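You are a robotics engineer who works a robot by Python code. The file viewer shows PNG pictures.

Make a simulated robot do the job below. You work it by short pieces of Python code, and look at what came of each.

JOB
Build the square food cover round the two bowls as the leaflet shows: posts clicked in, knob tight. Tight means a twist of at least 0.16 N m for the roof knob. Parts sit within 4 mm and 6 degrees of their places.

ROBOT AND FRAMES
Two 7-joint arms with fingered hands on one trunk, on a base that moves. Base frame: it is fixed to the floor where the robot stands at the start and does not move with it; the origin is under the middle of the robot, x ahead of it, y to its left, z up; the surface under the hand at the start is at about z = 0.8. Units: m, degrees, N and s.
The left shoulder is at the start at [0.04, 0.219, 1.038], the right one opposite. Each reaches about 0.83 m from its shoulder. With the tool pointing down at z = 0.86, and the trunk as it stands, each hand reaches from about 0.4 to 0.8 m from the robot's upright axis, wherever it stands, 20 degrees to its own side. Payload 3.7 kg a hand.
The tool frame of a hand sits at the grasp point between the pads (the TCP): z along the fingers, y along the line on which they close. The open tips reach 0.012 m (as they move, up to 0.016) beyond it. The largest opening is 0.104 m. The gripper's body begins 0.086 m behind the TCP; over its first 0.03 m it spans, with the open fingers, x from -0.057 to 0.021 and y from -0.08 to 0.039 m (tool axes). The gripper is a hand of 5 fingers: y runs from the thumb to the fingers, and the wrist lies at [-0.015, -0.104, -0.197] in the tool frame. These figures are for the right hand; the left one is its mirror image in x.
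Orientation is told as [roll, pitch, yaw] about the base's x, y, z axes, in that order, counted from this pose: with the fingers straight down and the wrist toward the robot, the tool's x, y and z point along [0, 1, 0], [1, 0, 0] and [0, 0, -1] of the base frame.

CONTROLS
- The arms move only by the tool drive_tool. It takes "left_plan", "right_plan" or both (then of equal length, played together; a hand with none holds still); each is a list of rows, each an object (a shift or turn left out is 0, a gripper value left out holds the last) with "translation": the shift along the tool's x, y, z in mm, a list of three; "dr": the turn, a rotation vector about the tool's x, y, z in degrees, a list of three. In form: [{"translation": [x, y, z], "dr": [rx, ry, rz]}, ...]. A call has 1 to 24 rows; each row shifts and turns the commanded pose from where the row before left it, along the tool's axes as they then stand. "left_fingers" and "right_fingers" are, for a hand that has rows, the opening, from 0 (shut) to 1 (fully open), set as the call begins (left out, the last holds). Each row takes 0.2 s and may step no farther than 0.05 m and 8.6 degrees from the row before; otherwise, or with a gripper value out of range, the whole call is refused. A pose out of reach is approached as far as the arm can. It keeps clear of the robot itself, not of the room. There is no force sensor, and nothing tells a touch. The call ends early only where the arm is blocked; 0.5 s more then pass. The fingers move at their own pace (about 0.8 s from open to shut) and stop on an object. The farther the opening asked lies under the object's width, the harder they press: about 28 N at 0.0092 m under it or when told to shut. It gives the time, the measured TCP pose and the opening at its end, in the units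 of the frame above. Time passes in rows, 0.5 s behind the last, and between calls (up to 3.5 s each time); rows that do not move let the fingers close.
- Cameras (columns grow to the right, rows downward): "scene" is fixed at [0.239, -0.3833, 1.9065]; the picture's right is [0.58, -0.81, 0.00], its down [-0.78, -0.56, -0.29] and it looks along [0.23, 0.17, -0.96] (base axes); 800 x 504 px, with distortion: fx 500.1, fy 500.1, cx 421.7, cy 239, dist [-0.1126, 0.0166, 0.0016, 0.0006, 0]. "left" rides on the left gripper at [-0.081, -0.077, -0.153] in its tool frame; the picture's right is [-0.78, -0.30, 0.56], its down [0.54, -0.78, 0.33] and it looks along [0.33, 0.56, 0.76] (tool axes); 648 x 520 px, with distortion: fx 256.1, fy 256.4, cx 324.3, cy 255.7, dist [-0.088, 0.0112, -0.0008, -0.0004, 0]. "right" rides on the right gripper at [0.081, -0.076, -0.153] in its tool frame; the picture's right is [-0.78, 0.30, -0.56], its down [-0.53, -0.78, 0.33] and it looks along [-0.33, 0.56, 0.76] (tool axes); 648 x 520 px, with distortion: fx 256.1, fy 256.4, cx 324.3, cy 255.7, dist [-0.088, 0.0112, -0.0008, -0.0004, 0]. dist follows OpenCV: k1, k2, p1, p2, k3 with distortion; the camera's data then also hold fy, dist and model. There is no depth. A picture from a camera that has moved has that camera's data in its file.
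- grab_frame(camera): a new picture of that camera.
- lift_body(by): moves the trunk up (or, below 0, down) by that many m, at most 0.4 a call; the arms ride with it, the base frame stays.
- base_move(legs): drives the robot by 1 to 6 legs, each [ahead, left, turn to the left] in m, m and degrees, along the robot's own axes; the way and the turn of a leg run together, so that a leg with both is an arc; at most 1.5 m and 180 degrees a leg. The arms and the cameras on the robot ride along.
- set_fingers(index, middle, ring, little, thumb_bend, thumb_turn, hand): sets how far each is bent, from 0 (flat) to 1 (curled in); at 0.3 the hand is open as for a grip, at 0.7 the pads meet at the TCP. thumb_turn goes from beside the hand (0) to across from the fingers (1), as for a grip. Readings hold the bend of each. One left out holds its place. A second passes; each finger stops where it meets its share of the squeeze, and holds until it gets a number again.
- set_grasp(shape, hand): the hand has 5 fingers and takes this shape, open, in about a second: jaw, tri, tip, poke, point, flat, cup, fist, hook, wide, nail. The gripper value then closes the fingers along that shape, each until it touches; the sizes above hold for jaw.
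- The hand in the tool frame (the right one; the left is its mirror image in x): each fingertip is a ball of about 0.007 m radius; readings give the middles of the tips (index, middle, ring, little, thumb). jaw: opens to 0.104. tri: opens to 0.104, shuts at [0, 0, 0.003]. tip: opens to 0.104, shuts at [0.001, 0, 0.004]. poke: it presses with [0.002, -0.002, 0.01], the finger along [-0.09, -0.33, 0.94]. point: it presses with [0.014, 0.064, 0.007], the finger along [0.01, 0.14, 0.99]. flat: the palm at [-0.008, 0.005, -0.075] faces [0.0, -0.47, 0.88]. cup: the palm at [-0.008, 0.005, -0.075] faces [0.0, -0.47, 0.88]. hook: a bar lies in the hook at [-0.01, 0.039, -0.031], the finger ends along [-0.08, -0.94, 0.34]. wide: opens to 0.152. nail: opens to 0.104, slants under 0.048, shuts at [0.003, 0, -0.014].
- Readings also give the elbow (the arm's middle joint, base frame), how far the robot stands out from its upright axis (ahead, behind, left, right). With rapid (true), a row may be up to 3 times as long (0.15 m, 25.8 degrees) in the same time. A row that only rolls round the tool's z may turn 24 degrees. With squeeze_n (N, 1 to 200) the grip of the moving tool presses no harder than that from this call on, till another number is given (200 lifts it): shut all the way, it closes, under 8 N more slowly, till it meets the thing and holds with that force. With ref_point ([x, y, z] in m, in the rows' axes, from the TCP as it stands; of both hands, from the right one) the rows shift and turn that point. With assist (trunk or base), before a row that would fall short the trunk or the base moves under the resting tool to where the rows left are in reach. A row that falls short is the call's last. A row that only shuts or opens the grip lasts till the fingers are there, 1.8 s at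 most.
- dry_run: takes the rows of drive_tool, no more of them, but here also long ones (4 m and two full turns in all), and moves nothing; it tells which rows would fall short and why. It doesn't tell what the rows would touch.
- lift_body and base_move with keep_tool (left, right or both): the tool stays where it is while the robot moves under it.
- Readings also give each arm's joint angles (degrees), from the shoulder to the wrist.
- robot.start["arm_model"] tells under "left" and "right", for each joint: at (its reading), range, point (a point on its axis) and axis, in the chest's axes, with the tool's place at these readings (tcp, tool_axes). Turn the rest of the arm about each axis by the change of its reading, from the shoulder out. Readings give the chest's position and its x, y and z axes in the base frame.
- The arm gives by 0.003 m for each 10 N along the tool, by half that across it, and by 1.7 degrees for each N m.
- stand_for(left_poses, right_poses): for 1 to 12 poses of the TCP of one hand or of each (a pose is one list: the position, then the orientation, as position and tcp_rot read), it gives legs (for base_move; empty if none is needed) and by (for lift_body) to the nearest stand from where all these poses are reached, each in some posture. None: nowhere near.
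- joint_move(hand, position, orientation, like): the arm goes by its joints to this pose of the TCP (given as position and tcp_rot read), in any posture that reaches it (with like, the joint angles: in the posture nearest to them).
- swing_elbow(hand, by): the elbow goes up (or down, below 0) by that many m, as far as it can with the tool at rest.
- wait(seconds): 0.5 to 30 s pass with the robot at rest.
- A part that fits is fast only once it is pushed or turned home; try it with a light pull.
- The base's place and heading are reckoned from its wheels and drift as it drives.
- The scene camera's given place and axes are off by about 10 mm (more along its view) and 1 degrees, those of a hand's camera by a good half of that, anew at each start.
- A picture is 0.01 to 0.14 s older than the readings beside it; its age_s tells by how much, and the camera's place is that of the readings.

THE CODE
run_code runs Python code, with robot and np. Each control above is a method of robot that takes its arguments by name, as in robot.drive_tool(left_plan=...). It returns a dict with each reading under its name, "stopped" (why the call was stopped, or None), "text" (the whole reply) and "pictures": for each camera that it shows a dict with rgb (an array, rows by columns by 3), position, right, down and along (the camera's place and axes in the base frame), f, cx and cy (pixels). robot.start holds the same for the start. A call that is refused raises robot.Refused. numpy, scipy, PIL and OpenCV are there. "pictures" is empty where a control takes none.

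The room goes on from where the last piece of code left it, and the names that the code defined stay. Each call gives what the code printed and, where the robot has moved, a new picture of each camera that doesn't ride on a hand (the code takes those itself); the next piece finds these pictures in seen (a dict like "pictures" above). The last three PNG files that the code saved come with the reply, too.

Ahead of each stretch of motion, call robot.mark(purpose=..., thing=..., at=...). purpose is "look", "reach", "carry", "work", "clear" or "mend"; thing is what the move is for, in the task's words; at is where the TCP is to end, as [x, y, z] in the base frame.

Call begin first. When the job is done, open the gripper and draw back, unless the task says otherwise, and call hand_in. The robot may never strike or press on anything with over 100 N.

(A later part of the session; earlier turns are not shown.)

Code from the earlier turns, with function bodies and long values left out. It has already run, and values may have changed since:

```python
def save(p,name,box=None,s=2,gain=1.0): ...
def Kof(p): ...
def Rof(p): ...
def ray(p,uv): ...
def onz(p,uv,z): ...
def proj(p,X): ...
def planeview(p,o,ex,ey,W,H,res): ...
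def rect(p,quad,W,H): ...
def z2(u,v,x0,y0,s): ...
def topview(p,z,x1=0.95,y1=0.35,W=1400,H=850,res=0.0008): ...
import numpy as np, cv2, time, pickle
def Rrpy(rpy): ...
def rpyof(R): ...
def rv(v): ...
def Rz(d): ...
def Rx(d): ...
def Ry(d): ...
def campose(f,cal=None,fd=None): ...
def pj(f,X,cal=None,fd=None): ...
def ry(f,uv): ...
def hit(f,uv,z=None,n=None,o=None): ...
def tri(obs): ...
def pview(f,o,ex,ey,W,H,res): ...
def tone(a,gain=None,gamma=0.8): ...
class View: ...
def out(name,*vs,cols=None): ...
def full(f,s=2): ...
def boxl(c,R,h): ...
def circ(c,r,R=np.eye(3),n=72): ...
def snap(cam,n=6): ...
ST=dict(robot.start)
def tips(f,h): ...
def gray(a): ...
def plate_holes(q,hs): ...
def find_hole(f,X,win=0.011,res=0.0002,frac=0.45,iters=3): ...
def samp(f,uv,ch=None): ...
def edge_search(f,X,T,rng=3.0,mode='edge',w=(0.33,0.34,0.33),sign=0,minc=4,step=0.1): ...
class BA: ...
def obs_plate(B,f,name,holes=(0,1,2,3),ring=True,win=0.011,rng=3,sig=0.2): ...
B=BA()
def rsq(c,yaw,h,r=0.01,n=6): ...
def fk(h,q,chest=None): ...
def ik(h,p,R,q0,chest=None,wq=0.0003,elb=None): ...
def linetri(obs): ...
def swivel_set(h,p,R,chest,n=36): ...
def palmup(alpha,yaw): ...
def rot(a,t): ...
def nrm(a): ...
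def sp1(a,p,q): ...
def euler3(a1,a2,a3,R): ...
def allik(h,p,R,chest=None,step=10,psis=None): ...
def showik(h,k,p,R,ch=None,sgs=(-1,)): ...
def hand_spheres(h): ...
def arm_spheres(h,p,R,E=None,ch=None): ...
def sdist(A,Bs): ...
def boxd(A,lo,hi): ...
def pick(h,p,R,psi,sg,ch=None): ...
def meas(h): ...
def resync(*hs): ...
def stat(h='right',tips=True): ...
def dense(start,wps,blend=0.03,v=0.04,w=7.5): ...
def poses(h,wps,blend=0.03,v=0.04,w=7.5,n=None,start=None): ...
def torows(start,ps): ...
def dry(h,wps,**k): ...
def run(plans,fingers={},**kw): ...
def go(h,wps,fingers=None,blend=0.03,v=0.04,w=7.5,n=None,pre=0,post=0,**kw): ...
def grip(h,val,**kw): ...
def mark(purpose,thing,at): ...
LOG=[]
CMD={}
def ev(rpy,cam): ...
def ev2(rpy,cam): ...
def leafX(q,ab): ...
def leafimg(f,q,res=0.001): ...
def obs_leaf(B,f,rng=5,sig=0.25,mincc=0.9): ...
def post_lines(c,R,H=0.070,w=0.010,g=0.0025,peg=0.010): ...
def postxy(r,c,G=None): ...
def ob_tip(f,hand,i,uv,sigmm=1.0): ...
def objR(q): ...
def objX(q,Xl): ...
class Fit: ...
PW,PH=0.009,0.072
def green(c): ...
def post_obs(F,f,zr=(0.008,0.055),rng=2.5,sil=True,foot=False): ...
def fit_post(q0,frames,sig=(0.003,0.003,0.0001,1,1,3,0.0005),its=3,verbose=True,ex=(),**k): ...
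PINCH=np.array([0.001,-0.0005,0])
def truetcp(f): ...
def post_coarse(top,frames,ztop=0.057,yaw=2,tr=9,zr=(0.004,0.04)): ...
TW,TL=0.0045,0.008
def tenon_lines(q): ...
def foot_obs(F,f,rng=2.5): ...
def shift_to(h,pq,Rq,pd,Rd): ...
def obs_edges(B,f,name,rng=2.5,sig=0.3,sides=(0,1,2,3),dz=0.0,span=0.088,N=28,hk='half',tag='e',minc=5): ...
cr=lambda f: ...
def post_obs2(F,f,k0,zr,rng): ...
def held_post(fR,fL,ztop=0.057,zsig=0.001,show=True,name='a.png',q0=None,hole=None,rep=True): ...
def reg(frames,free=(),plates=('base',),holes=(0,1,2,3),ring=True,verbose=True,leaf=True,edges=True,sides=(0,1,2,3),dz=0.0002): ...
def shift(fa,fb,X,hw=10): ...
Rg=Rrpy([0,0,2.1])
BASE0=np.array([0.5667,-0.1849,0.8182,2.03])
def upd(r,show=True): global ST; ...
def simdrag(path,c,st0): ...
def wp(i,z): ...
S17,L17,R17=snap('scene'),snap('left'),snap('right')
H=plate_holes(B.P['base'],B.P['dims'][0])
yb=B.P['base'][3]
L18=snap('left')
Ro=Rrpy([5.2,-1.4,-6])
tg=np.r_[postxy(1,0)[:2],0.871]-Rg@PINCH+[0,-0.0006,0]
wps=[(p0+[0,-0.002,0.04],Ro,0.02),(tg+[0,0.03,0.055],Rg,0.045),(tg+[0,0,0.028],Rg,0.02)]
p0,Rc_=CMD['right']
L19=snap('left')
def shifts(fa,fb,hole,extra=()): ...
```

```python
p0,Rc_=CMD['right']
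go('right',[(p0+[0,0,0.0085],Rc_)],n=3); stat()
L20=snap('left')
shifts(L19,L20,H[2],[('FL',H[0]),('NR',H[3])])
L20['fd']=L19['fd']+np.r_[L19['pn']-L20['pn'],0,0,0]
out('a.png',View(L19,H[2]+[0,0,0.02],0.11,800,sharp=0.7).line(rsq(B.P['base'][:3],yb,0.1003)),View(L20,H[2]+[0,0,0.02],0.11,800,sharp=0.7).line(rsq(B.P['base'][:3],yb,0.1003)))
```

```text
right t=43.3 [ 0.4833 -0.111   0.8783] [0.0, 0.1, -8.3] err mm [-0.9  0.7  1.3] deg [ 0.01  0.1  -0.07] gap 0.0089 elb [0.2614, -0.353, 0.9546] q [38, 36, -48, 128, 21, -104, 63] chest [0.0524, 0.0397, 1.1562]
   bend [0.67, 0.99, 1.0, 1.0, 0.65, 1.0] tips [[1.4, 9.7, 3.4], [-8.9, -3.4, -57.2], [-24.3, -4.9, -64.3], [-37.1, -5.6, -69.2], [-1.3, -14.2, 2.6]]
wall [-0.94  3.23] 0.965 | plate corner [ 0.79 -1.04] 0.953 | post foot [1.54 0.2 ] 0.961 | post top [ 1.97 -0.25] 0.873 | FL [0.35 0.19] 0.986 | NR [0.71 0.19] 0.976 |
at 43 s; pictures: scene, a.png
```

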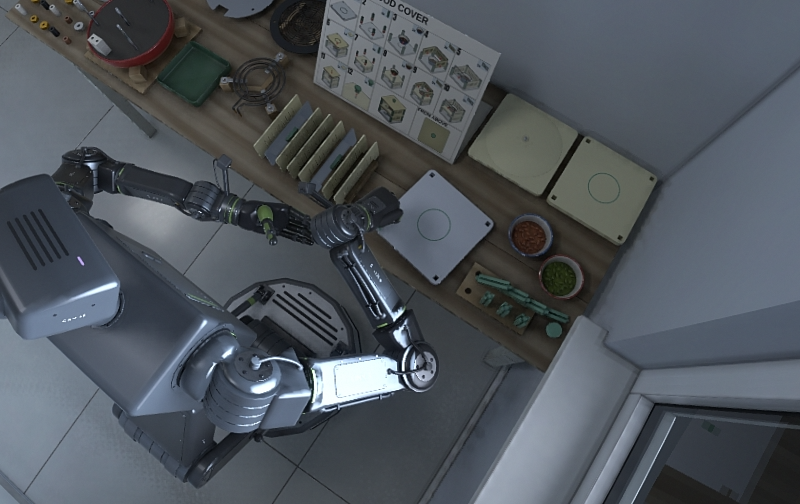

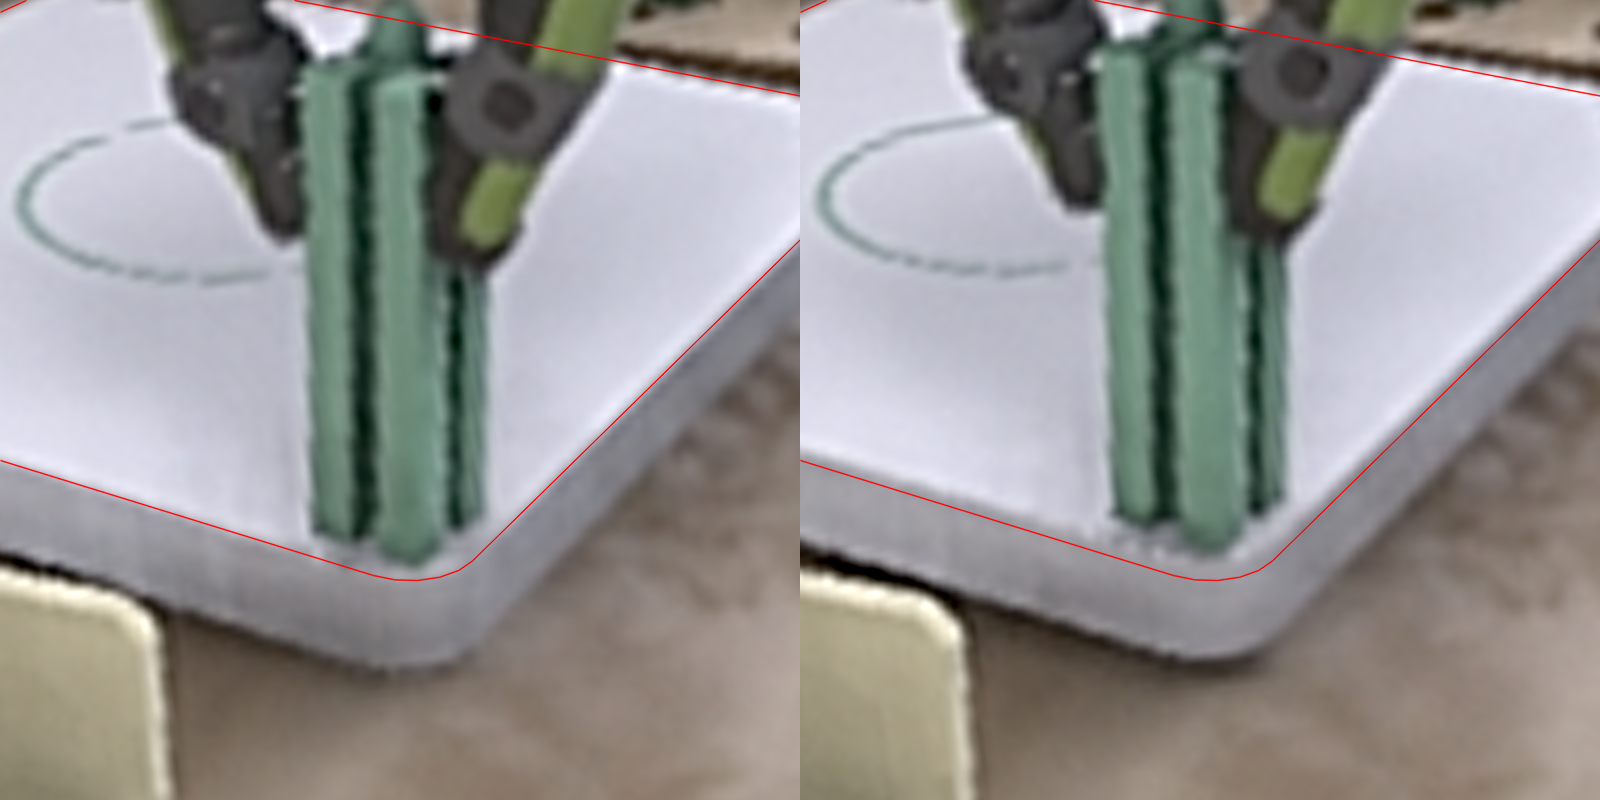

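```python
p0,Rc_=CMD['right']
mark('clear','first post',p0+[0,0,0.03])
go('right',[(p0+[0,0,-0.0045],Rc_)],n=2); stat()
L21=snap('left',3)
grip('right',0.16); stat()
L22=snap('left',3); shifts(L21,L22,H[2],[('FL',H[0]),('NR',H[3])])
grip('right',0.3); stat()
L23=snap('left',3); shifts(L21,L23,H[2],[('FL',H[0]),('NR',H[3])])
out('a.png',*[View(f,H[2]+[0,0,0.03],0.12,600,sharp=0.7) for f in(L21,L22,L23)])
```

```text
right t=43.9 [ 0.4836 -0.1109  0.8738] [0.0, 0.0, -8.1] err mm [-0.6  0.8  1.3] deg [0.   0.   0.13] gap 0.0089 elb [0.2604, -0.3503, 0.9525] q [37, 36, -48, 127, 21, -103, 63] chest [0.052, 0.0389, 1.1561]
   bend [0.68, 0.99, 1.0, 1.0, 0.65, 1.0] tips [[1.4, 9.4, 3.8], [-8.9, -3.4, -57.2], [-24.3, -4.9, -64.3], [-37.1, -5.6, -69.2], [-1.3, -14.2, 2.6]]
right t=45.2 [ 0.484  -0.1111  0.8737] [0.0, 0.1, -8.3] err mm [-0.2  0.6  1.2] deg [ 0.01  0.1  -0.07] gap 0.0163 elb [0.2604, -0.3503, 0.9525] q [37, 36, -48, 127, 21, -103, 63] chest [0.0534, 0.0391, 1.1562]
   bend [0.65, 0.99, 1.0, 1.0, 0.63, 1.0] tips [[1.1, 12.6, 3.8], [-8.9, -3.4, -57.2], [-24.3, -4.9, -64.3], [-37.1, -5.6, -69.2], [-1.1, -16.0, 2.4]]
wall [0.04 0.7 ] 0.993 | plate corner [-0.11  0.72] 0.989 | post foot [0.21 0.76] 0.956 | post top [-0.05  0.88] 0.967 | FL [-0.02  0.45] 0.997 | NR [0.03 0.35] 0.994 | 
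right t=46.3 [ 0.485  -0.1106  0.8733] [-0.1, 0.1, -8.2] err mm [0.8 1.1 0.8] deg [-0.08  0.11  0.03] gap 0.034 elb [0.2604, -0.3503, 0.9525] q [37, 36, -48, 127, 21, -103, 63] chest [0.053, 0.0399, 1.1561]
   bend [0.57, 0.94, 0.96, 0.97, 0.56, 1.0] tips [[-0.4, 22.5, 3.6], [-9.5, -3.9, -48.0], [-24.6, -7.1, -55.7], [-37.1, -7.6, -62.3], [0.7, -25.9, 3.1]]
wall [ 1.17 -2.61] 0.964 | plate corner [-1.7   3.96] 0.95 | post foot fail | post top [-1.6   5.73] 0.924 | FL [-2.24 -0.6 ] 0.986 | NR [0.14 0.21] 0.989 |
at 46 s; pictures: scene, a.png
```

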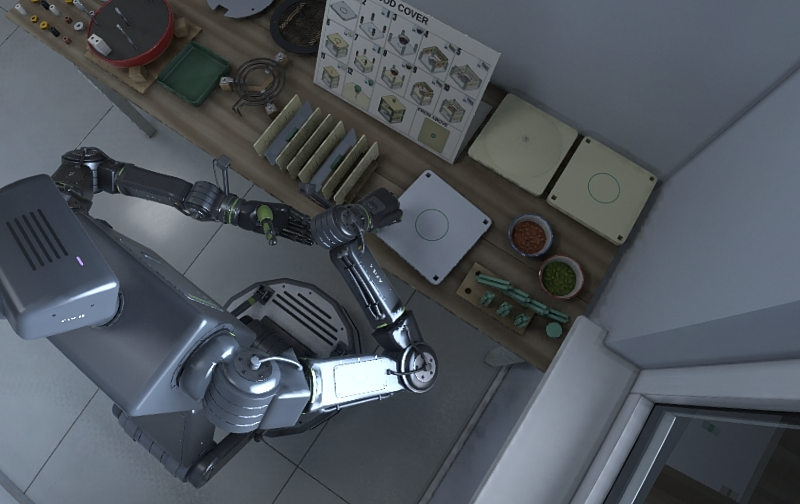

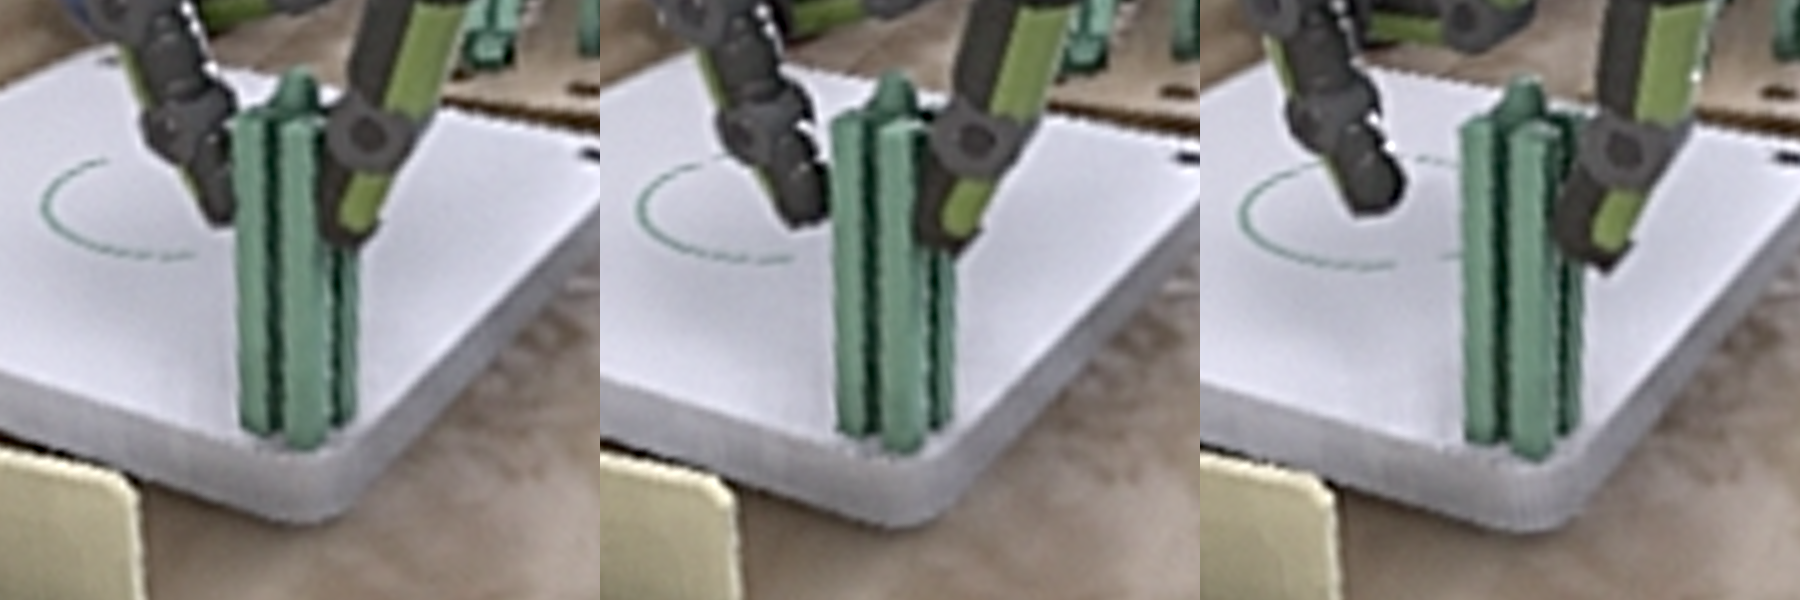

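```python
S23,L23,R23=snap('scene'),snap('left'),snap('right')
B.P['base']+=[-0.003,0.003,0,1.5]
b=reg([S23,R23,L23],free=('base',),holes=(0,1,3))
H=plate_holes(B.P['base'],B.P['dims'][0]); yb=B.P['base'][3]
F=held_post(R23,L23,hole=np.r_[H[2],yb],q0=np.r_[H[2]+[0,0,0.001],0,0,yb],zsig=0.003,show=False)
p,R=truetcp(R23); print('hole in tool',R.T@(H[2]-p)*1000, ST['right_fingertips'][4])
out('a.png',View(R23,H[2]+[0,0,0.05],0.06,800,sharp=1),View(L23,H[2]+[0,0,0.05],0.07,800,sharp=0.7))
```

```text
52 scene [0, 1, 3, ('ring', 36), ('e', 43)] fd None
54 right [0, 3, ('e', 31), ('leaf', 6)] fd (array([-0.7,  0.3, -0.1]), array([ 0.03, -0.02, -0.12]))
53 left [0, 3, ('ring', 19), ('e', 89)] fd (array([-0.8,  0.3, -0.2]), array([ 0.07,  0.  , -0.02]))
base [ 0.5504 -0.2088  0.8184 -6.0704]
post foot [ 0.4732 -0.1135  0.8189] [  0.1  -0.  -11.3] sd [0.27 0.28 0.47] [1.6 0.8 1.4] dw [-0.3  0.2 -0.2 -0.  -0.1 -0.2 -0.3 -0.2]
   rg-1+0 n5 0.08±0.10 | rg+0+1 n13 0.02±0.20 | rs-1 n14 0.00±0.11 | rf-1+0 n3 -0.31±0.05 | rf+0+1 n6 0.13±0.17 | lg-1+0 n2 -0.08±0.06 | lg+0+1 n14 0.05±0.22 | ls-1 n14 -0.00±0.09 | lf-1+0 n3 -0.11±0.05 | lf+0+1 n5 0.09±0.14
   in tool mm: top [ -4.9 -10.5  -2.7] foot [ -4.7 -10.5  54.3] axis [-0.2 -0.1]
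   tenon - hole mm [ 0.07 -0.34 -7.4 ] yaw -5.2
hole in tool [ -4.3182 -10.5864  54.8729] [0.0007, -0.0259, 0.0031]
at 46 s; pictures: a.png
```

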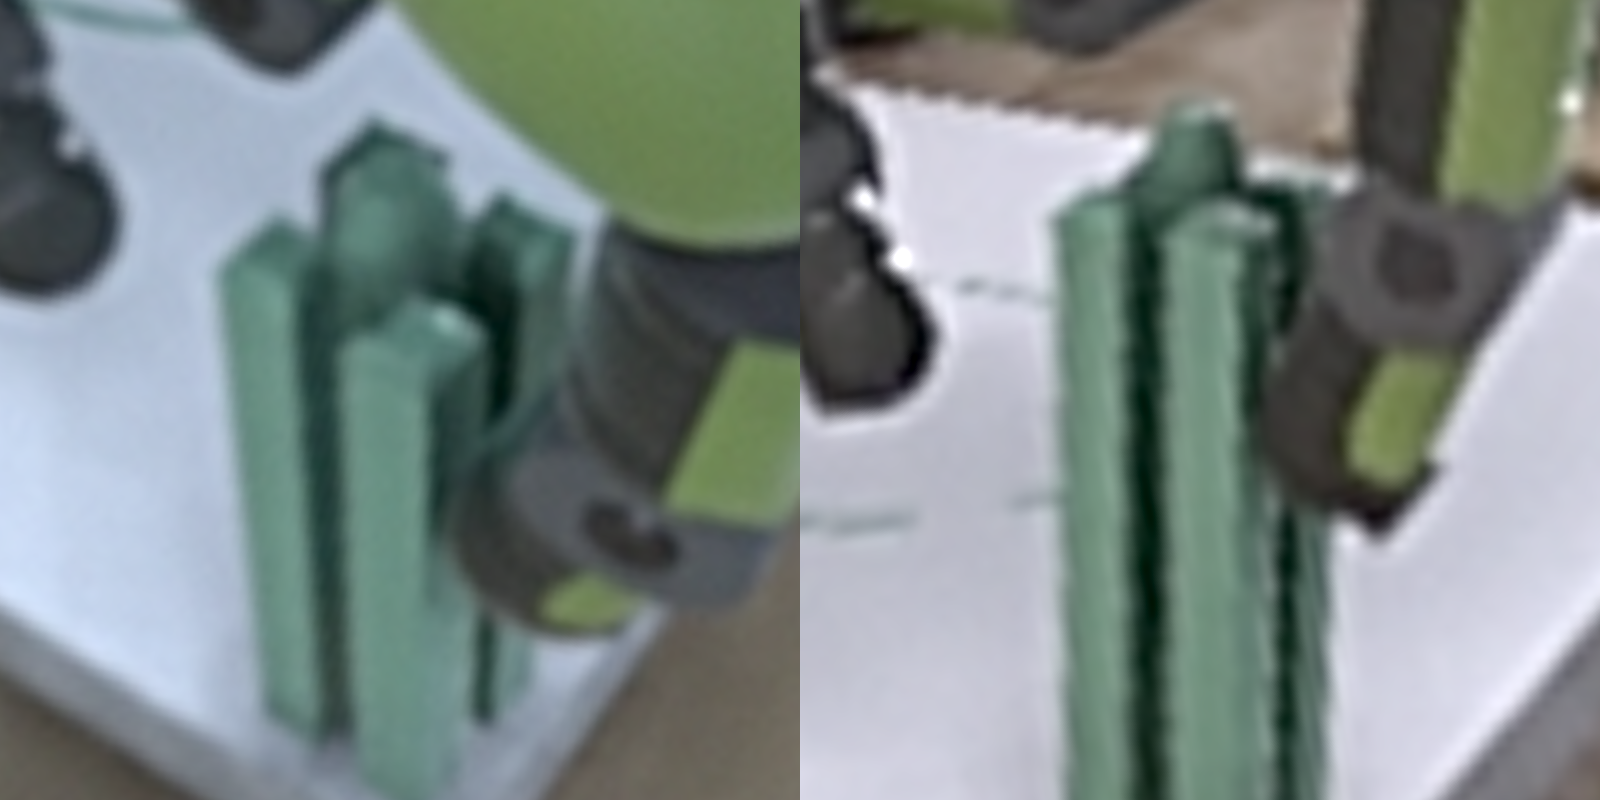

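```python
p0,Rc_=CMD['right']
p1=p0+Rc_@np.array([-0.001,-0.006,0])
go('right',[(p1,Rc_),(p1+[0,0,0.012],Rc_)],n=3,blend=0.002); stat()
L24,R24=snap('left'),snap('right'); shifts(L23,L24,H[2],[('FL',H[0]),('NR',H[3])])
b=reg([R24,L24],holes=(0,1,3))
F=held_post(R24,L24,hole=np.r_[H[2],yb],q0=np.r_[H[2]+[0,0,0.001],0,0,yb],zsig=0.003)
```

```text
right t=47.9 [ 0.4783 -0.111   0.8839] [-0.1, 0.1, -8.3] err mm [ 0.2  0.9 -0.6] deg [-0.08  0.11 -0.07] gap 0.0312 elb [0.2634, -0.3514, 0.9571] q [38, 36, -47, 129, 22, -105, 64] chest [0.053, 0.0399, 1.1561]
   bend [0.57, 0.93, 0.95, 0.96, 0.58, 1.0] tips [[-0.4, 22.5, 3.6], [-8.6, -3.9, -47.5], [-25.1, -7.0, -54.9], [-36.2, -7.5, -61.8], [-0.1, -24.0, 3.4]]
wall [-0.1   0.03] 0.991 | plate corner [-0.02  0.02] 0.991 | post foot [-0.03  0.04] 0.982 | post top [-0.2  -0.06] 0.979 | FL [-0.15  0.21] 0.995 | NR [-0.06  0.09] 0.999 | 
56 right [0, 3, ('e', 19), ('leaf', 6)] fd (array([-0.1,  1.7, -1. ]), array([ 0.01,  0.03, -0.03]))
55 left [0, 3, ('ring', 19), ('e', 87)] fd (array([-0.9,  0.4, -0.3]), array([ 0.05, -0.01, -0.03]))
post foot [ 0.4735 -0.1136  0.8191] [-0.6 -0.4 -9.6] sd [0.17 0.26 0.48] [1.  0.5 0.7] dw [ 0.1 -0.2 -0.4 -0.4 -0.1 -0.3 -0.4 -0.2]
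   rg-1+0 n11 -0.02±0.07 | rg+0+1 n13 0.01±0.19 | rs+1 n5 0.09±0.06 | rs-1 n14 0.00±0.20 | rf-1+0 n6 0.05±0.20 | rf+0+1 n6 0.00±0.20 | lg-1+0 n10 -0.00±0.03 | lg+0+1 n14 0.09±0.22 | ls-1 n14 0.04±0.12 | lf-1+0 n3 -0.27±0.05 | lf+0+1 n3 0.24±0.17
   in tool mm: top [-4.4 -4.5  6.8] foot [-4.8 -3.9 63.8] axis [ 0.4 -0.6]
   tenon - hole mm [ 0.4  -0.54 -7.23] yaw -3.6
at 48 s; pictures: scene, a.png
```

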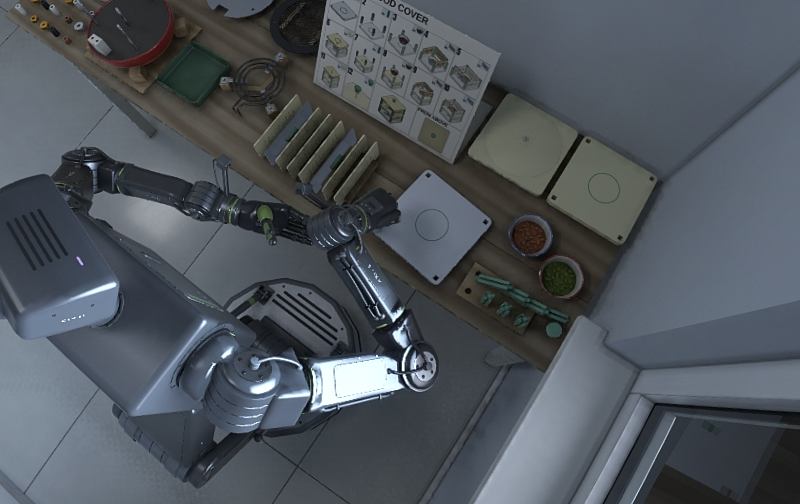

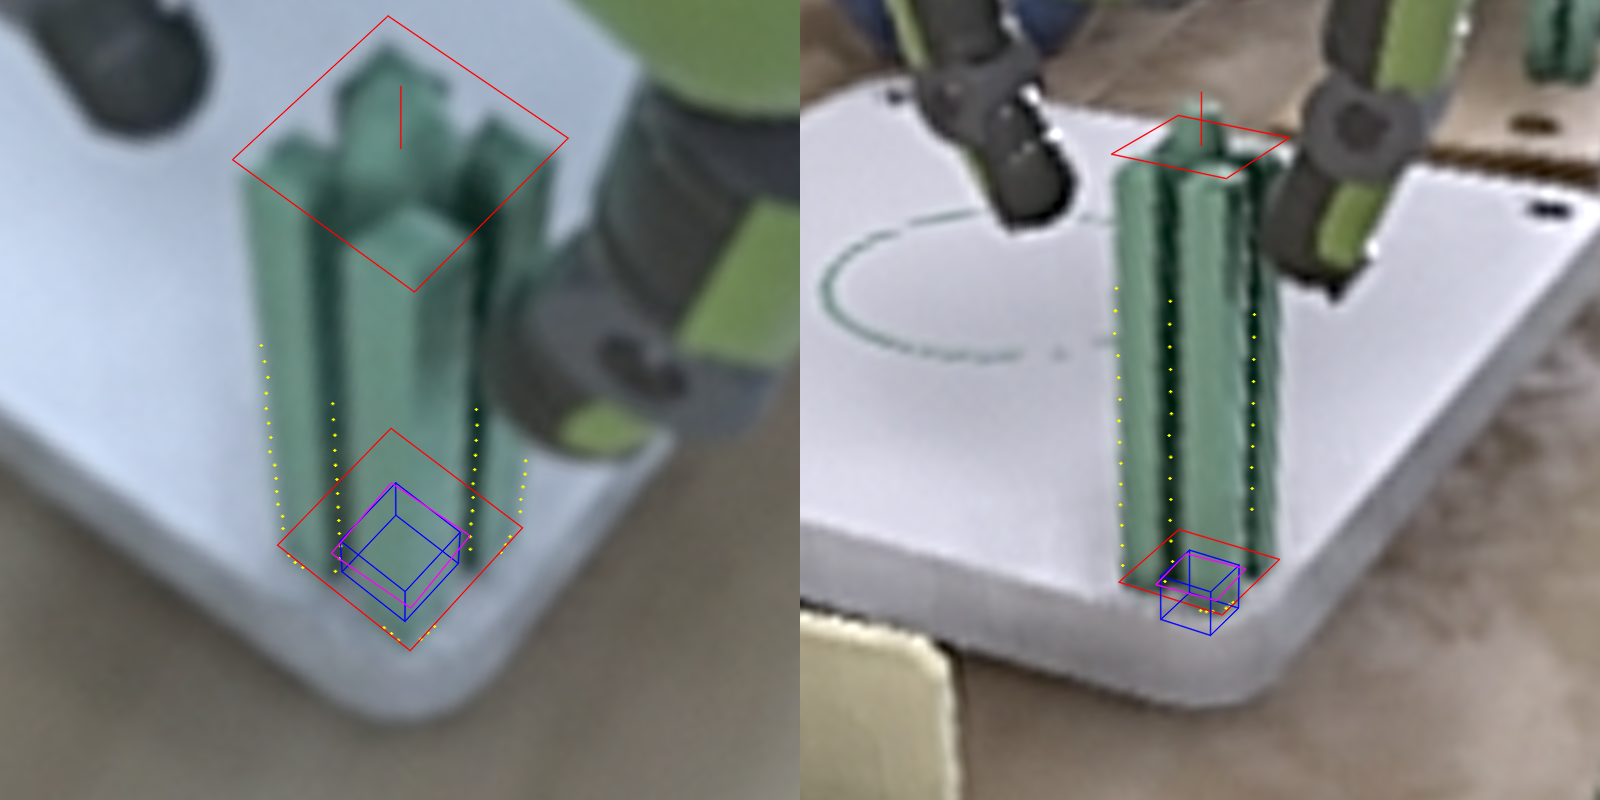

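```python
q=B.P['base']; loc=np.array([0.015,-0.1073,0])
c0=q[:3]+Rz(q[3])@loc; c1=BASE0[:3]+Rz(BASE0[3])@loc; d=nrm(c1-c0); print(c0,c1)
Rp_=Rrpy([0,0,8]); it=np.array([-0.0004,0.0225,0.0036]); zt=0.8185
def tcp_for(c): t=c-Rp_@it; t[2]=zt; return t
s0=tcp_for(c0+[0,-0.006,0]); s1=tcp_for(c0); s2=tcp_for(c1)
p0,Rc_=CMD['right']
mark('mend','nudge the base plate back to its place',s2)
go('right',[(p0+[0,0,0.04],Rc_,0.02),(s0+[-0.005,0.02,0.1],Rp_,0.045),(s0+[0,0,0.03],Rp_,0.03),(s0,Rp_,0.014),(s1,Rp_,0.006),(s1+(s2-s1)*0.8,Rp_,0.007)],blend=[0.012,0.03,0.01,0.002,0.002]); stat()
S25,L25,R25=snap('scene'),snap('left'),snap('right')
v=View(S25,[0.57,-0.25,0.82],0.4,800,up=(1,0,0)).line(rsq(BASE0[:3],BASE0[3],0.1003))
out('a.png',v,View(L25,[0.52,-0.25,0.85],0.25,800))
```

```text
[ 0.5539 -0.3171  0.8184] [ 0.5855 -0.2916  0.8182]
right t=51.7 [ 0.5563 -0.3001  0.8182] [-0.1, 0.2, 7.7] err mm [-0.5 -0.7 -0.3] deg [-0.13  0.18 -0.3 ] gap 0.0318 elb [0.1839, -0.4392, 1.0005] q [25, 56, -29, 101, 48, -60, 20] chest [0.0517, 0.0382, 1.1585]
   bend [0.57, 0.93, 0.95, 0.96, 0.58, 1.0] tips [[-0.4, 22.5, 3.6], [-8.6, -3.9, -47.5], [-25.1, -7.0, -54.9], [-36.2, -7.5, -61.8], [-0.1, -24.0, 3.4]]
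at 52 s; pictures: scene, a.png
```

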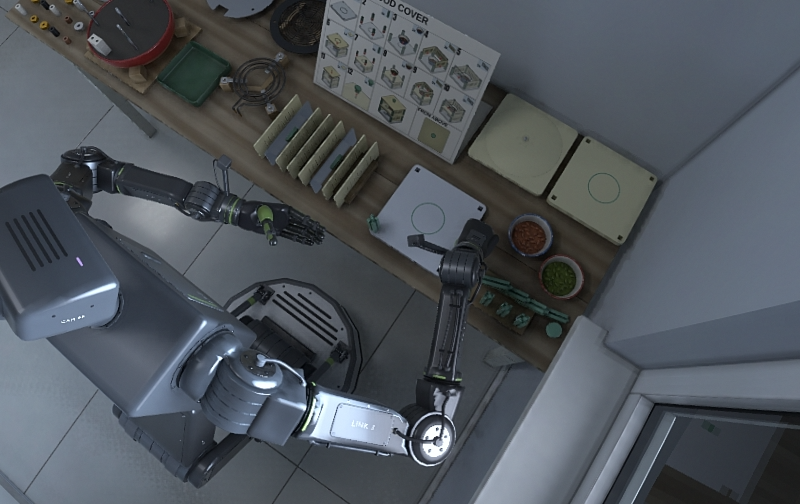

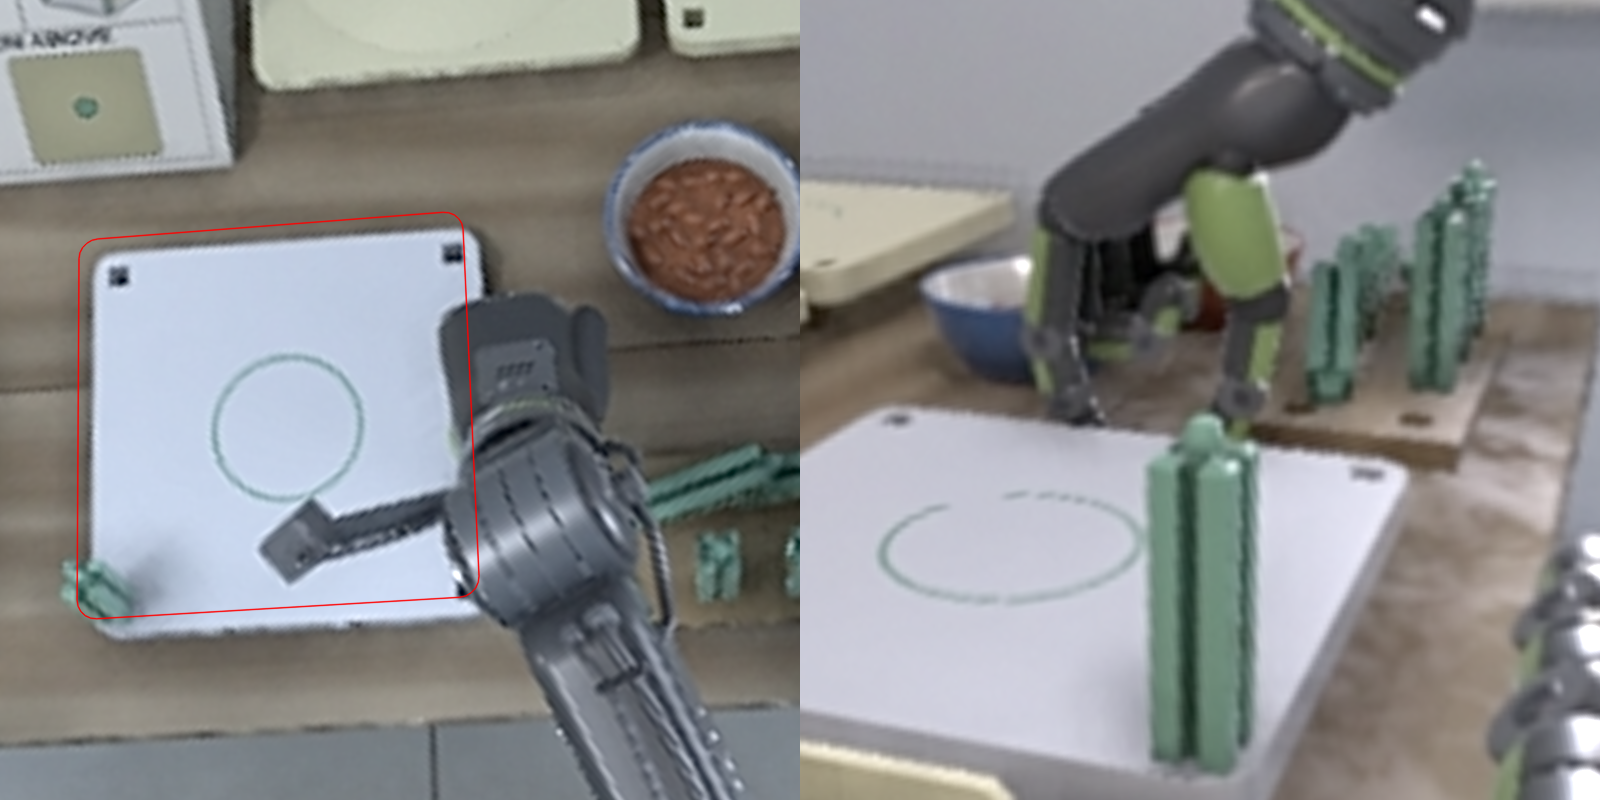

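```python
a,b_,c=hit(S25,[v.uv(119,276),v.uv(452,253),v.uv(287,427)],0.8182)
B.P['base']=np.r_[c[:2],0.8182,np.degrees(np.arctan2(*(b_-a)[[1,0]]))+90]
b=reg([S25,R25,L25],free=('base',),holes=(0,1,3))
dlt=BASE0[:3]-B.P['base'][:3]; dlt[2]=0; print(dlt)
p0,Rc_=CMD['right']; R2_=Rrpy([0,0,1.0]); idx=p0+Rc_@it
s3=idx+dlt*[1.0,1.0,0]-R2_@it; s3[2]=p0[2]
pC=postxy(0,1); Rg=Rrpy([0,0,2.1]); PINCH=np.array([0.0003,-0.0015,0]); ZG=0.8745
tg=np.r_[pC[:2],ZG]-Rg@PINCH
go('right',[(s3,R2_)],n=3)
mark('reach','second post',tg)
go('right',[(s3+[0,-0.008,0.005],R2_,0.012),(s3+[-0.01,-0.012,0.085],Rg,0.035),(tg+[0,0.02,0.055],Rg,0.04),(tg+[0,0,0.03],Rg,0.02)],blend=[0.004,0.025,0.012],fingers=0.27); stat()
S26,L26,R26=snap('scene'),snap('left'),snap('right')
B.P['base'][:3]+=dlt*0.8
b=reg([S26,R26,L26],free=('base',),holes=(0,1,3))
H=plate_holes(B.P['base'],B.P['dims'][0]); yb=B.P['base'][3]
F=fit_post(np.r_[pC,0,0,2],[R26,L26],sig=(0.003,0.003,0.0001,0.3,0.3,2,0.0003),zr=(0.008,0.055)); print(pC)
out('a.png',View(S26,[0.57,-0.25,0.82],0.4,800,up=(1,0,0)).line(rsq(BASE0[:3],BASE0[3],0.1003)),F.draw(View(R26,pC+[0,0,0.06],0.1,800,sharp=0.7)).ball(tips(R26,'right')[[0,4]]).lines(post_lines(F.q[:3],objR(F.q),H=PH,w=PW,peg=0.008)))
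```

```text
57 scene [0, 1, ('ring', 35), ('e', 52)] fd None
59 right [0, 1, 3, ('ring', 36), ('e', 81), ('leaf', 0)] fd (array([-1.4,  1.3,  0.3]), array([ 0.12,  0.03, -0.02]))
58 left [0, 3, ('ring', 32), ('e', 75)] fd (array([-0.1,  0.4, -1. ]), array([ 0.1 , -0.02,  0.  ]))
base [ 0.558  -0.1928  0.8182  1.7735]
[0.0087 0.0079 0.    ]
right t=55.8 [ 0.4748 -0.4016  0.9055] [0.0, 0.0, 1.9] err mm [-1.3  2.1  1. ] deg [ 0.   0.  -0.2] gap 0.0275 elb [0.1047, -0.4936, 1.1954] q [7, 98, -24, 112, 72, -37, 29] chest [0.051, 0.0371, 1.1619]
   bend [0.59, 0.93, 0.95, 0.96, 0.6, 1.0] tips [[-0.1, 21.8, 4.3], [-8.6, -3.9, -47.5], [-24.4, -7.1, -55.8], [-36.2, -7.5, -61.8], [0.0, -21.7, 2.9]]
60 scene [0, 1, 3, ('ring', 36), ('e', 52)] fd None
62 right [0, 1, 3, ('ring', 36), ('e', 58), ('leaf', 0)] fd (array([1. , 1. , 0.7]), array([ 0.02, -0.05, -0.02]))
61 left [0, 3, ('ring', 31), ('e', 75)] fd (array([-0.2,  0.4, -0.9]), array([0.08, 0.02, 0.04]))
base [ 0.5604 -0.1861  0.8182  4.0427]
post [ 0.4753 -0.4037  0.8113] [-0.1  0.1  1.8] dw 0.02 sd [0.26 0.27 0.1 ] [0.2 0.2 0.7]
   rg-1+0 n13 0.00±0.00 | rg+0+1 n14 -0.00±0.05 | rs+1 n8 -0.04±0.14 | rs-1 n14 0.03±0.19 | lg+0+1 n14 0.10±0.06 | ls-1 n11 -0.25±0.16
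[ 0.4746 -0.4035  0.8113]
at 56 s; pictures: scene, a.png
```

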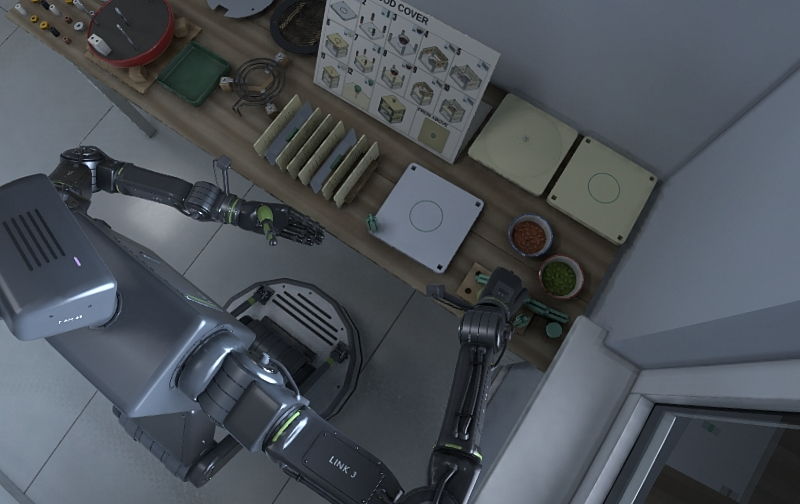

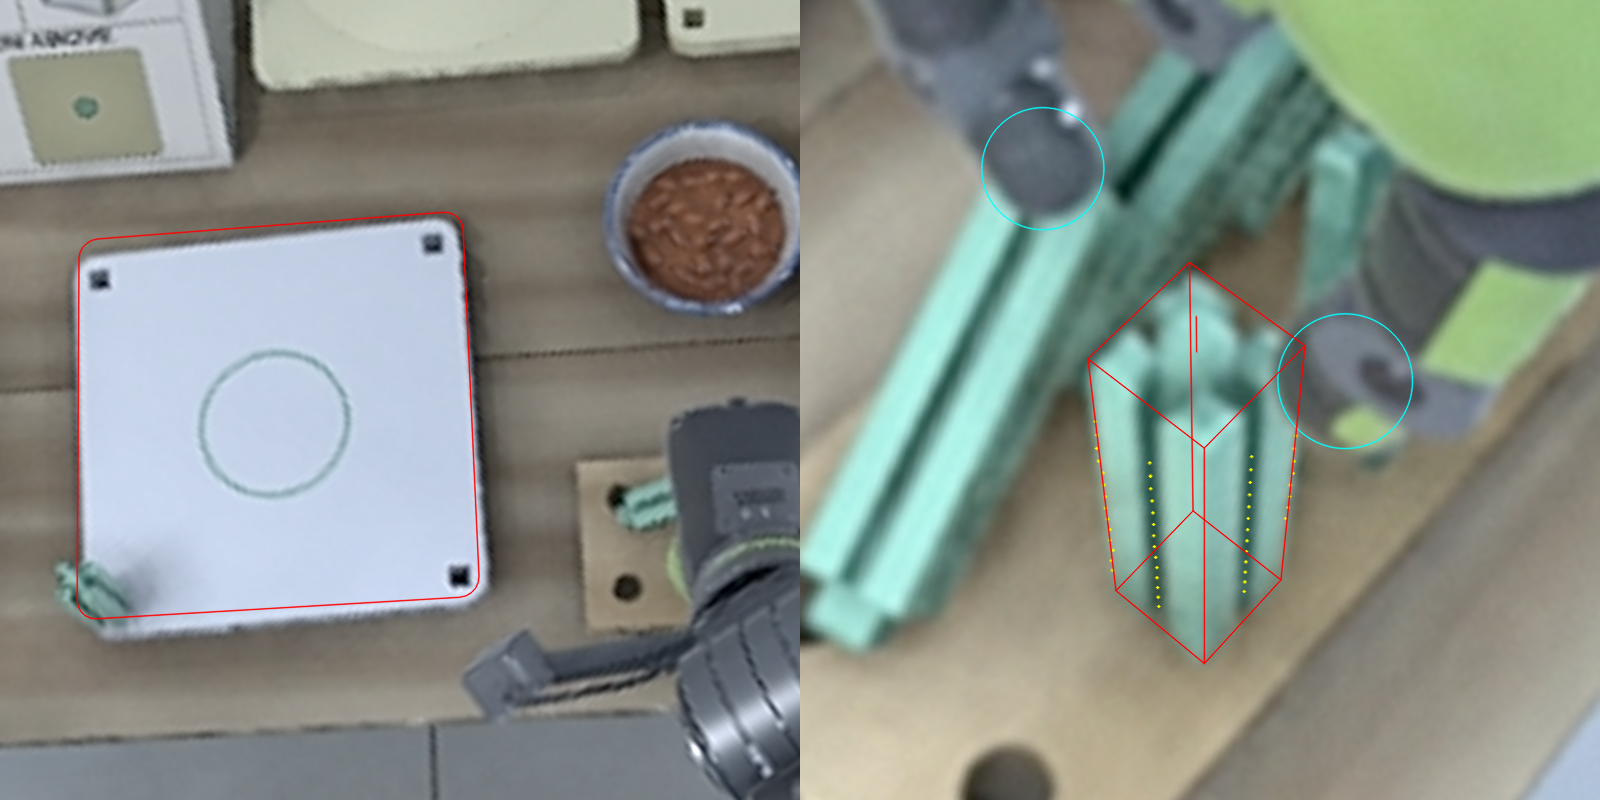

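```python
def cerr(f):
    p,R=truetcp(f); return p-CMD['right'][0]
e=cerr(R26); print(e)
tg=np.r_[F.q[:2],ZG]-Rg@PINCH-e*[0.8,0.8,0.5]
go('right',[(tg+[0,0,0.022],Rg),(tg,Rg)],v=0.012,blend=0.005); stat()
R27,L27=snap('right',4),snap('left',4); b=reg([R27,L27],holes=(0,1,3),verbose=False)
p,R=truetcp(R27); print('post in tool',(R.T@(objX(F.q,[0,0,0.06])-p)*1000).round(1))
```

```text
[-0.0003  0.0031  0.0017]
right t=57.1 [ 0.478  -0.406   0.8737] [0.1, 0.1, 1.9] err mm [1.  0.4 0. ] deg [ 0.1  0.1 -0.2] gap 0.0275 elb [0.1084, -0.4959, 1.1706] q [5, 93, -25, 110, 68, -36, 29] chest [0.051, 0.037, 1.1619]
   bend [0.59, 0.93, 0.95, 0.96, 0.6, 1.0] tips [[-0.1, 21.8, 4.3], [-8.6, -3.9, -47.5], [-24.4, -7.1, -55.8], [-36.2, -7.5, -61.8], [0.0, -21.7, 2.9]]
post in tool [ 2.9 -1.8  3. ]
at 57 s; pictures: scene
```

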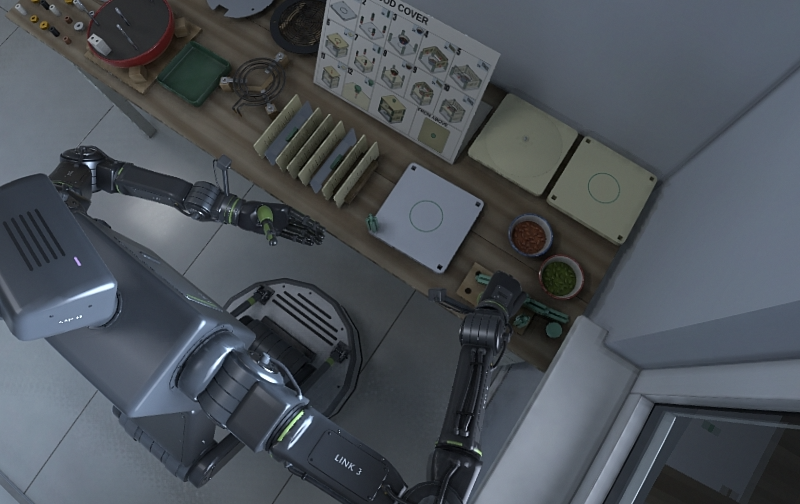

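```python
p0=CMD['right'][0]+Rg@np.array([0.0026,0,0])
go('right',[(p0,Rg)],n=1)
grip('right',0.125,squeeze_n=5); stat()
Rh=Rrpy([0,0,yb]); FOOT=ZG-0.8113
tg=np.r_[H[0][:2],H[0][2]+TL+0.005+FOOT]-Rh@PINCH
mark('carry','second post to the far left hole',tg)
wps=[(p0+[0,0,0.018],Rg,0.010),(p0+[0,0.003,0.045],Rg,0.02),(np.array([0.50,-0.30,0.925]),Rg,0.04),(tg+[-0.01,-0.015,0.018],Rh,0.04),(tg,Rh,0.01)]
go('right',wps,blend=[0.005,0.02,0.04,0.015],post=1); stat()
def look_post(hole_i,plate='base',holes=(0,1,2,3),q0=None,ztop=None,name='a.png',free=True,useL=True):
    global H,yb,fS,fL,fR
    fS,fL,fR=snap('scene',4),snap('left'),snap('right')
    b=reg([fS,fR,fL],free=(plate,) if free else (),plates=(plate,),holes=holes)
    H=plate_holes(B.P[plate],B.P['dims'][0]); yb=B.P[plate][3]
    return held_post(fR,fL if useL else None,ztop=ztop or FOOT,hole=np.r_[H[hole_i],yb],q0=q0,name=name)
F=look_post(0,holes=(1,3))
```

```text
right t=58.9 [ 0.4773 -0.4042  0.8745] [0.0, 0.0, 1.9] err mm [ 0.4 -0.4  0.8] deg [ 0.   0.  -0.2] gap 0.0148 elb [0.1073, -0.4963, 1.1722] q [5, 93, -25, 110, 67, -36, 30] chest [0.051, 0.037, 1.1619]
   bend [0.66, 0.96, 0.98, 0.99, 0.64, 1.0] tips [[1.6, 11.7, 2.7], [-7.8, -3.7, -51.7], [-25.5, -7.8, -60.3], [-35.7, -8.6, -66.3], [-0.4, -13.3, 2.5]]
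right t=63.4 [ 0.6412 -0.0925  0.8938] [0.0, 0.1, 4.0] err mm [-1.3  0.9 -0.6] deg [-0.01  0.1  -0.04] gap 0.0103 elb [0.3316, -0.2957, 0.9902] q [52, 24, -44, 91, 29, -84, 37] chest [0.0515, 0.0397, 1.1628]
   bend [0.66, 0.96, 0.98, 0.99, 0.66, 1.0] tips [[0.3, 11.2, 4.2], [-8.4, -3.8, -52.0], [-25.6, -6.8, -60.1], [-36.2, -7.0, -66.2], [0.1, -13.5, 3.2]]
65 scene [1, 3, ('ring', 26), ('e', 22)] fd None
67 right [1, ('ring', 36), ('e', 37), ('leaf', 17)] fd (array([ 0. ,  1.4, -0.3]), array([ 0.03, -0.03, -0.1 ]))
66 left [1, 3, ('ring', 31), ('e', 53)] fd (array([ 0. , -0.1, -0.3]), array([0.03, 0.04, 0.05]))
base [ 0.5604 -0.1861  0.8182  4.0664]
post foot [ 0.6402 -0.0915  0.8292] [3.2 1.6 1.6] sd [0.23 0.23 0.36] [1.3 1.4 0.6] dw [ 0.1 -0.  -0.1  0.1 -0.2 -0.1 -0.2 -0.2]
   rg-1+0 n14 -0.15±0.07 | rg+0+1 n14 -0.16±0.08 | rs+1 n7 -0.23±0.07 | rs-1 n14 -0.13±0.20 | rf-1+0 n6 0.17±0.56 | rf+0+1 n2 0.14±0.10 | lg-1+0 n14 0.12±0.08 | lg+0+1 n14 0.05±0.15 | ls+1 n12 0.23±0.10 | ls-1 n14 0.17±0.11 | lf-1+0 n3 0.04±0.05 | lf+0+1 n3 0.00±0.14
   in tool mm: top [-4.   0.5  1.2] foot [-0.4 -0.9 64.3] axis [-3.3  1.3]
   tenon - hole mm [-0.95  2.13  3.08] yaw -2.4
at 63 s; pictures: scene, a.png
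```

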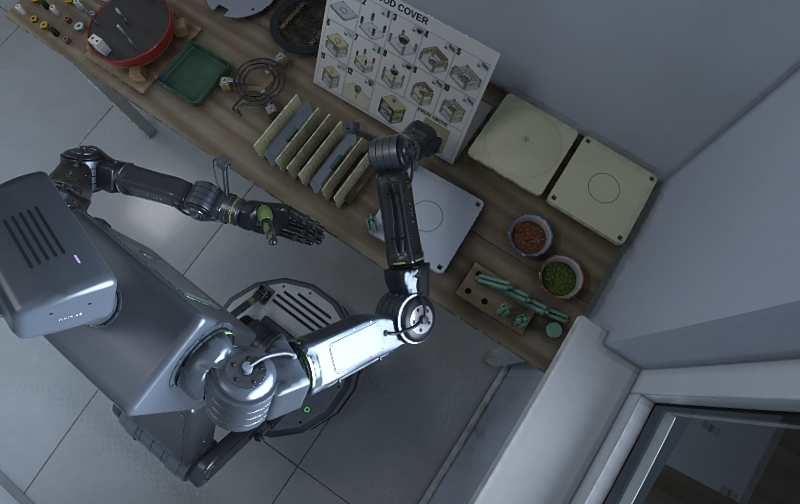

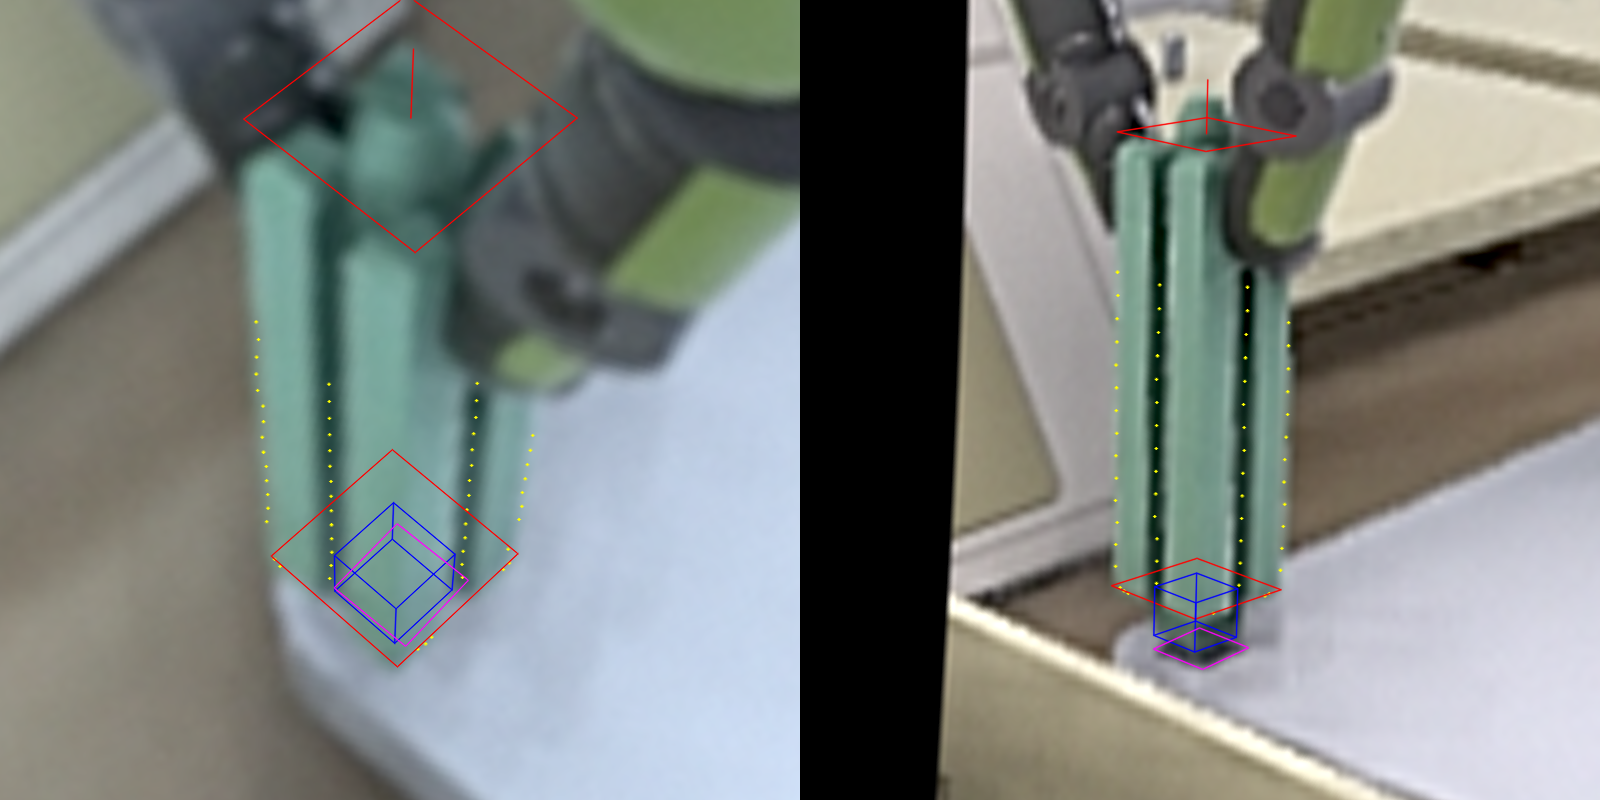

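```python
def held_post(fR,fL,ztop=0.057,zsig=0.001,show=True,name='a.png',q0=None,hole=None,rep=True,pinch=True,fS=None):
    p,R=truetcp(fR); fs=[fR]+([fL] if fL is not None else [])
    mid=p+R@np.array(fR['st']['right_fingertips'])[[0,4]].mean(0)
    if q0 is None: q0=post_coarse(p+R@[0.0005,-0.0005,0],fs,ztop,rpyof(R)[2])
    F=Fit(np.r_[q0[:6],np.zeros(8)],[0.003,0.003,zsig,3,3,6]+[0.0005]*8)
    if pinch: F.ex=[lambda q:(objR(q).T@(mid-q[:3]))[:2]/0.0007]
    for it in range(4):
        F.o=[]
        for i,f in enumerate(fs):
            post_obs2(F,f,6+4*i,(0.003,0.05) if f is fL else (0.004,0.042),3 if it<2 else 1.8)
            if it>0: foot_obs(F,f,3 if it==1 else 2)
        F.solve()
    print('post foot',F.q[:3],F.q[3:6].round(1),'sd',(F.sd[:3]*1000).round(2),F.sd[3:6].round(1),'dw',(F.q[6:]*1000).round(1))
    if rep: F.report()
    print('   pinch in post mm',(objR(F.q).T@(mid-F.q[:3])*1000).round(1),'foot in tool',(R.T@(F.q[:3]-p)*1000).round(1))
    if hole is not None: print('   tenon - hole mm',((objX(F.q,[0,0,-TL])-hole[:3])*1000).round(2),'yaw %.1f'%(F.q[5]-hole[3]))
    if show:
        vs=[View(f,objX(F.q,[0,0,0.03]),0.12 if f is fL else 0.075,800,sharp=0.7) for f in fs]
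        for v in vs:
            F.draw(v).lines(post_lines(F.q[:3],objR(F.q),H=PH,w=PW,peg=0.008)[4:]).lines(tenon_lines(F.q),(0,0,255))
            if hole is not None: v.line(rsq(hole[:3],hole[3],0.00525,0.0001,2),(255,0,255))
        out(name,*vs)
    return F
F=held_post(fR,fL,ztop=FOOT,hole=np.r_[H[0],yb])
```

```text
post foot [ 0.64   -0.0912  0.8296] [ 1.6 -0.1  1.4] sd [0.2  0.2  0.34] [0.6 0.6 0.6] dw [ 0.  -0.2 -0.3 -0.  -0.2 -0.1 -0.2 -0.2]
   rg-1+0 n13 -0.11±0.07 | rg+0+1 n13 -0.15±0.07 | rs+1 n9 -0.21±0.06 | rs-1 n14 -0.14±0.20 | rf-1+0 n5 -0.04±0.07 | rf+0+1 n6 0.17±0.14 | lg-1+0 n14 0.13±0.08 | lg+0+1 n14 0.15±0.16 | ls+1 n12 0.27±0.10 | ls-1 n14 0.21±0.12 | lf-1+0 n3 0.03±0.05 | lf+0+1 n3 0.04±0.14
   pinch in post mm [ 0.3  1.9 60.2] foot in tool [-0.1 -1.2 63.9]
   tenon - hole mm [-0.99  2.24  3.39] yaw -2.6
at 63 s; pictures: a.png
```

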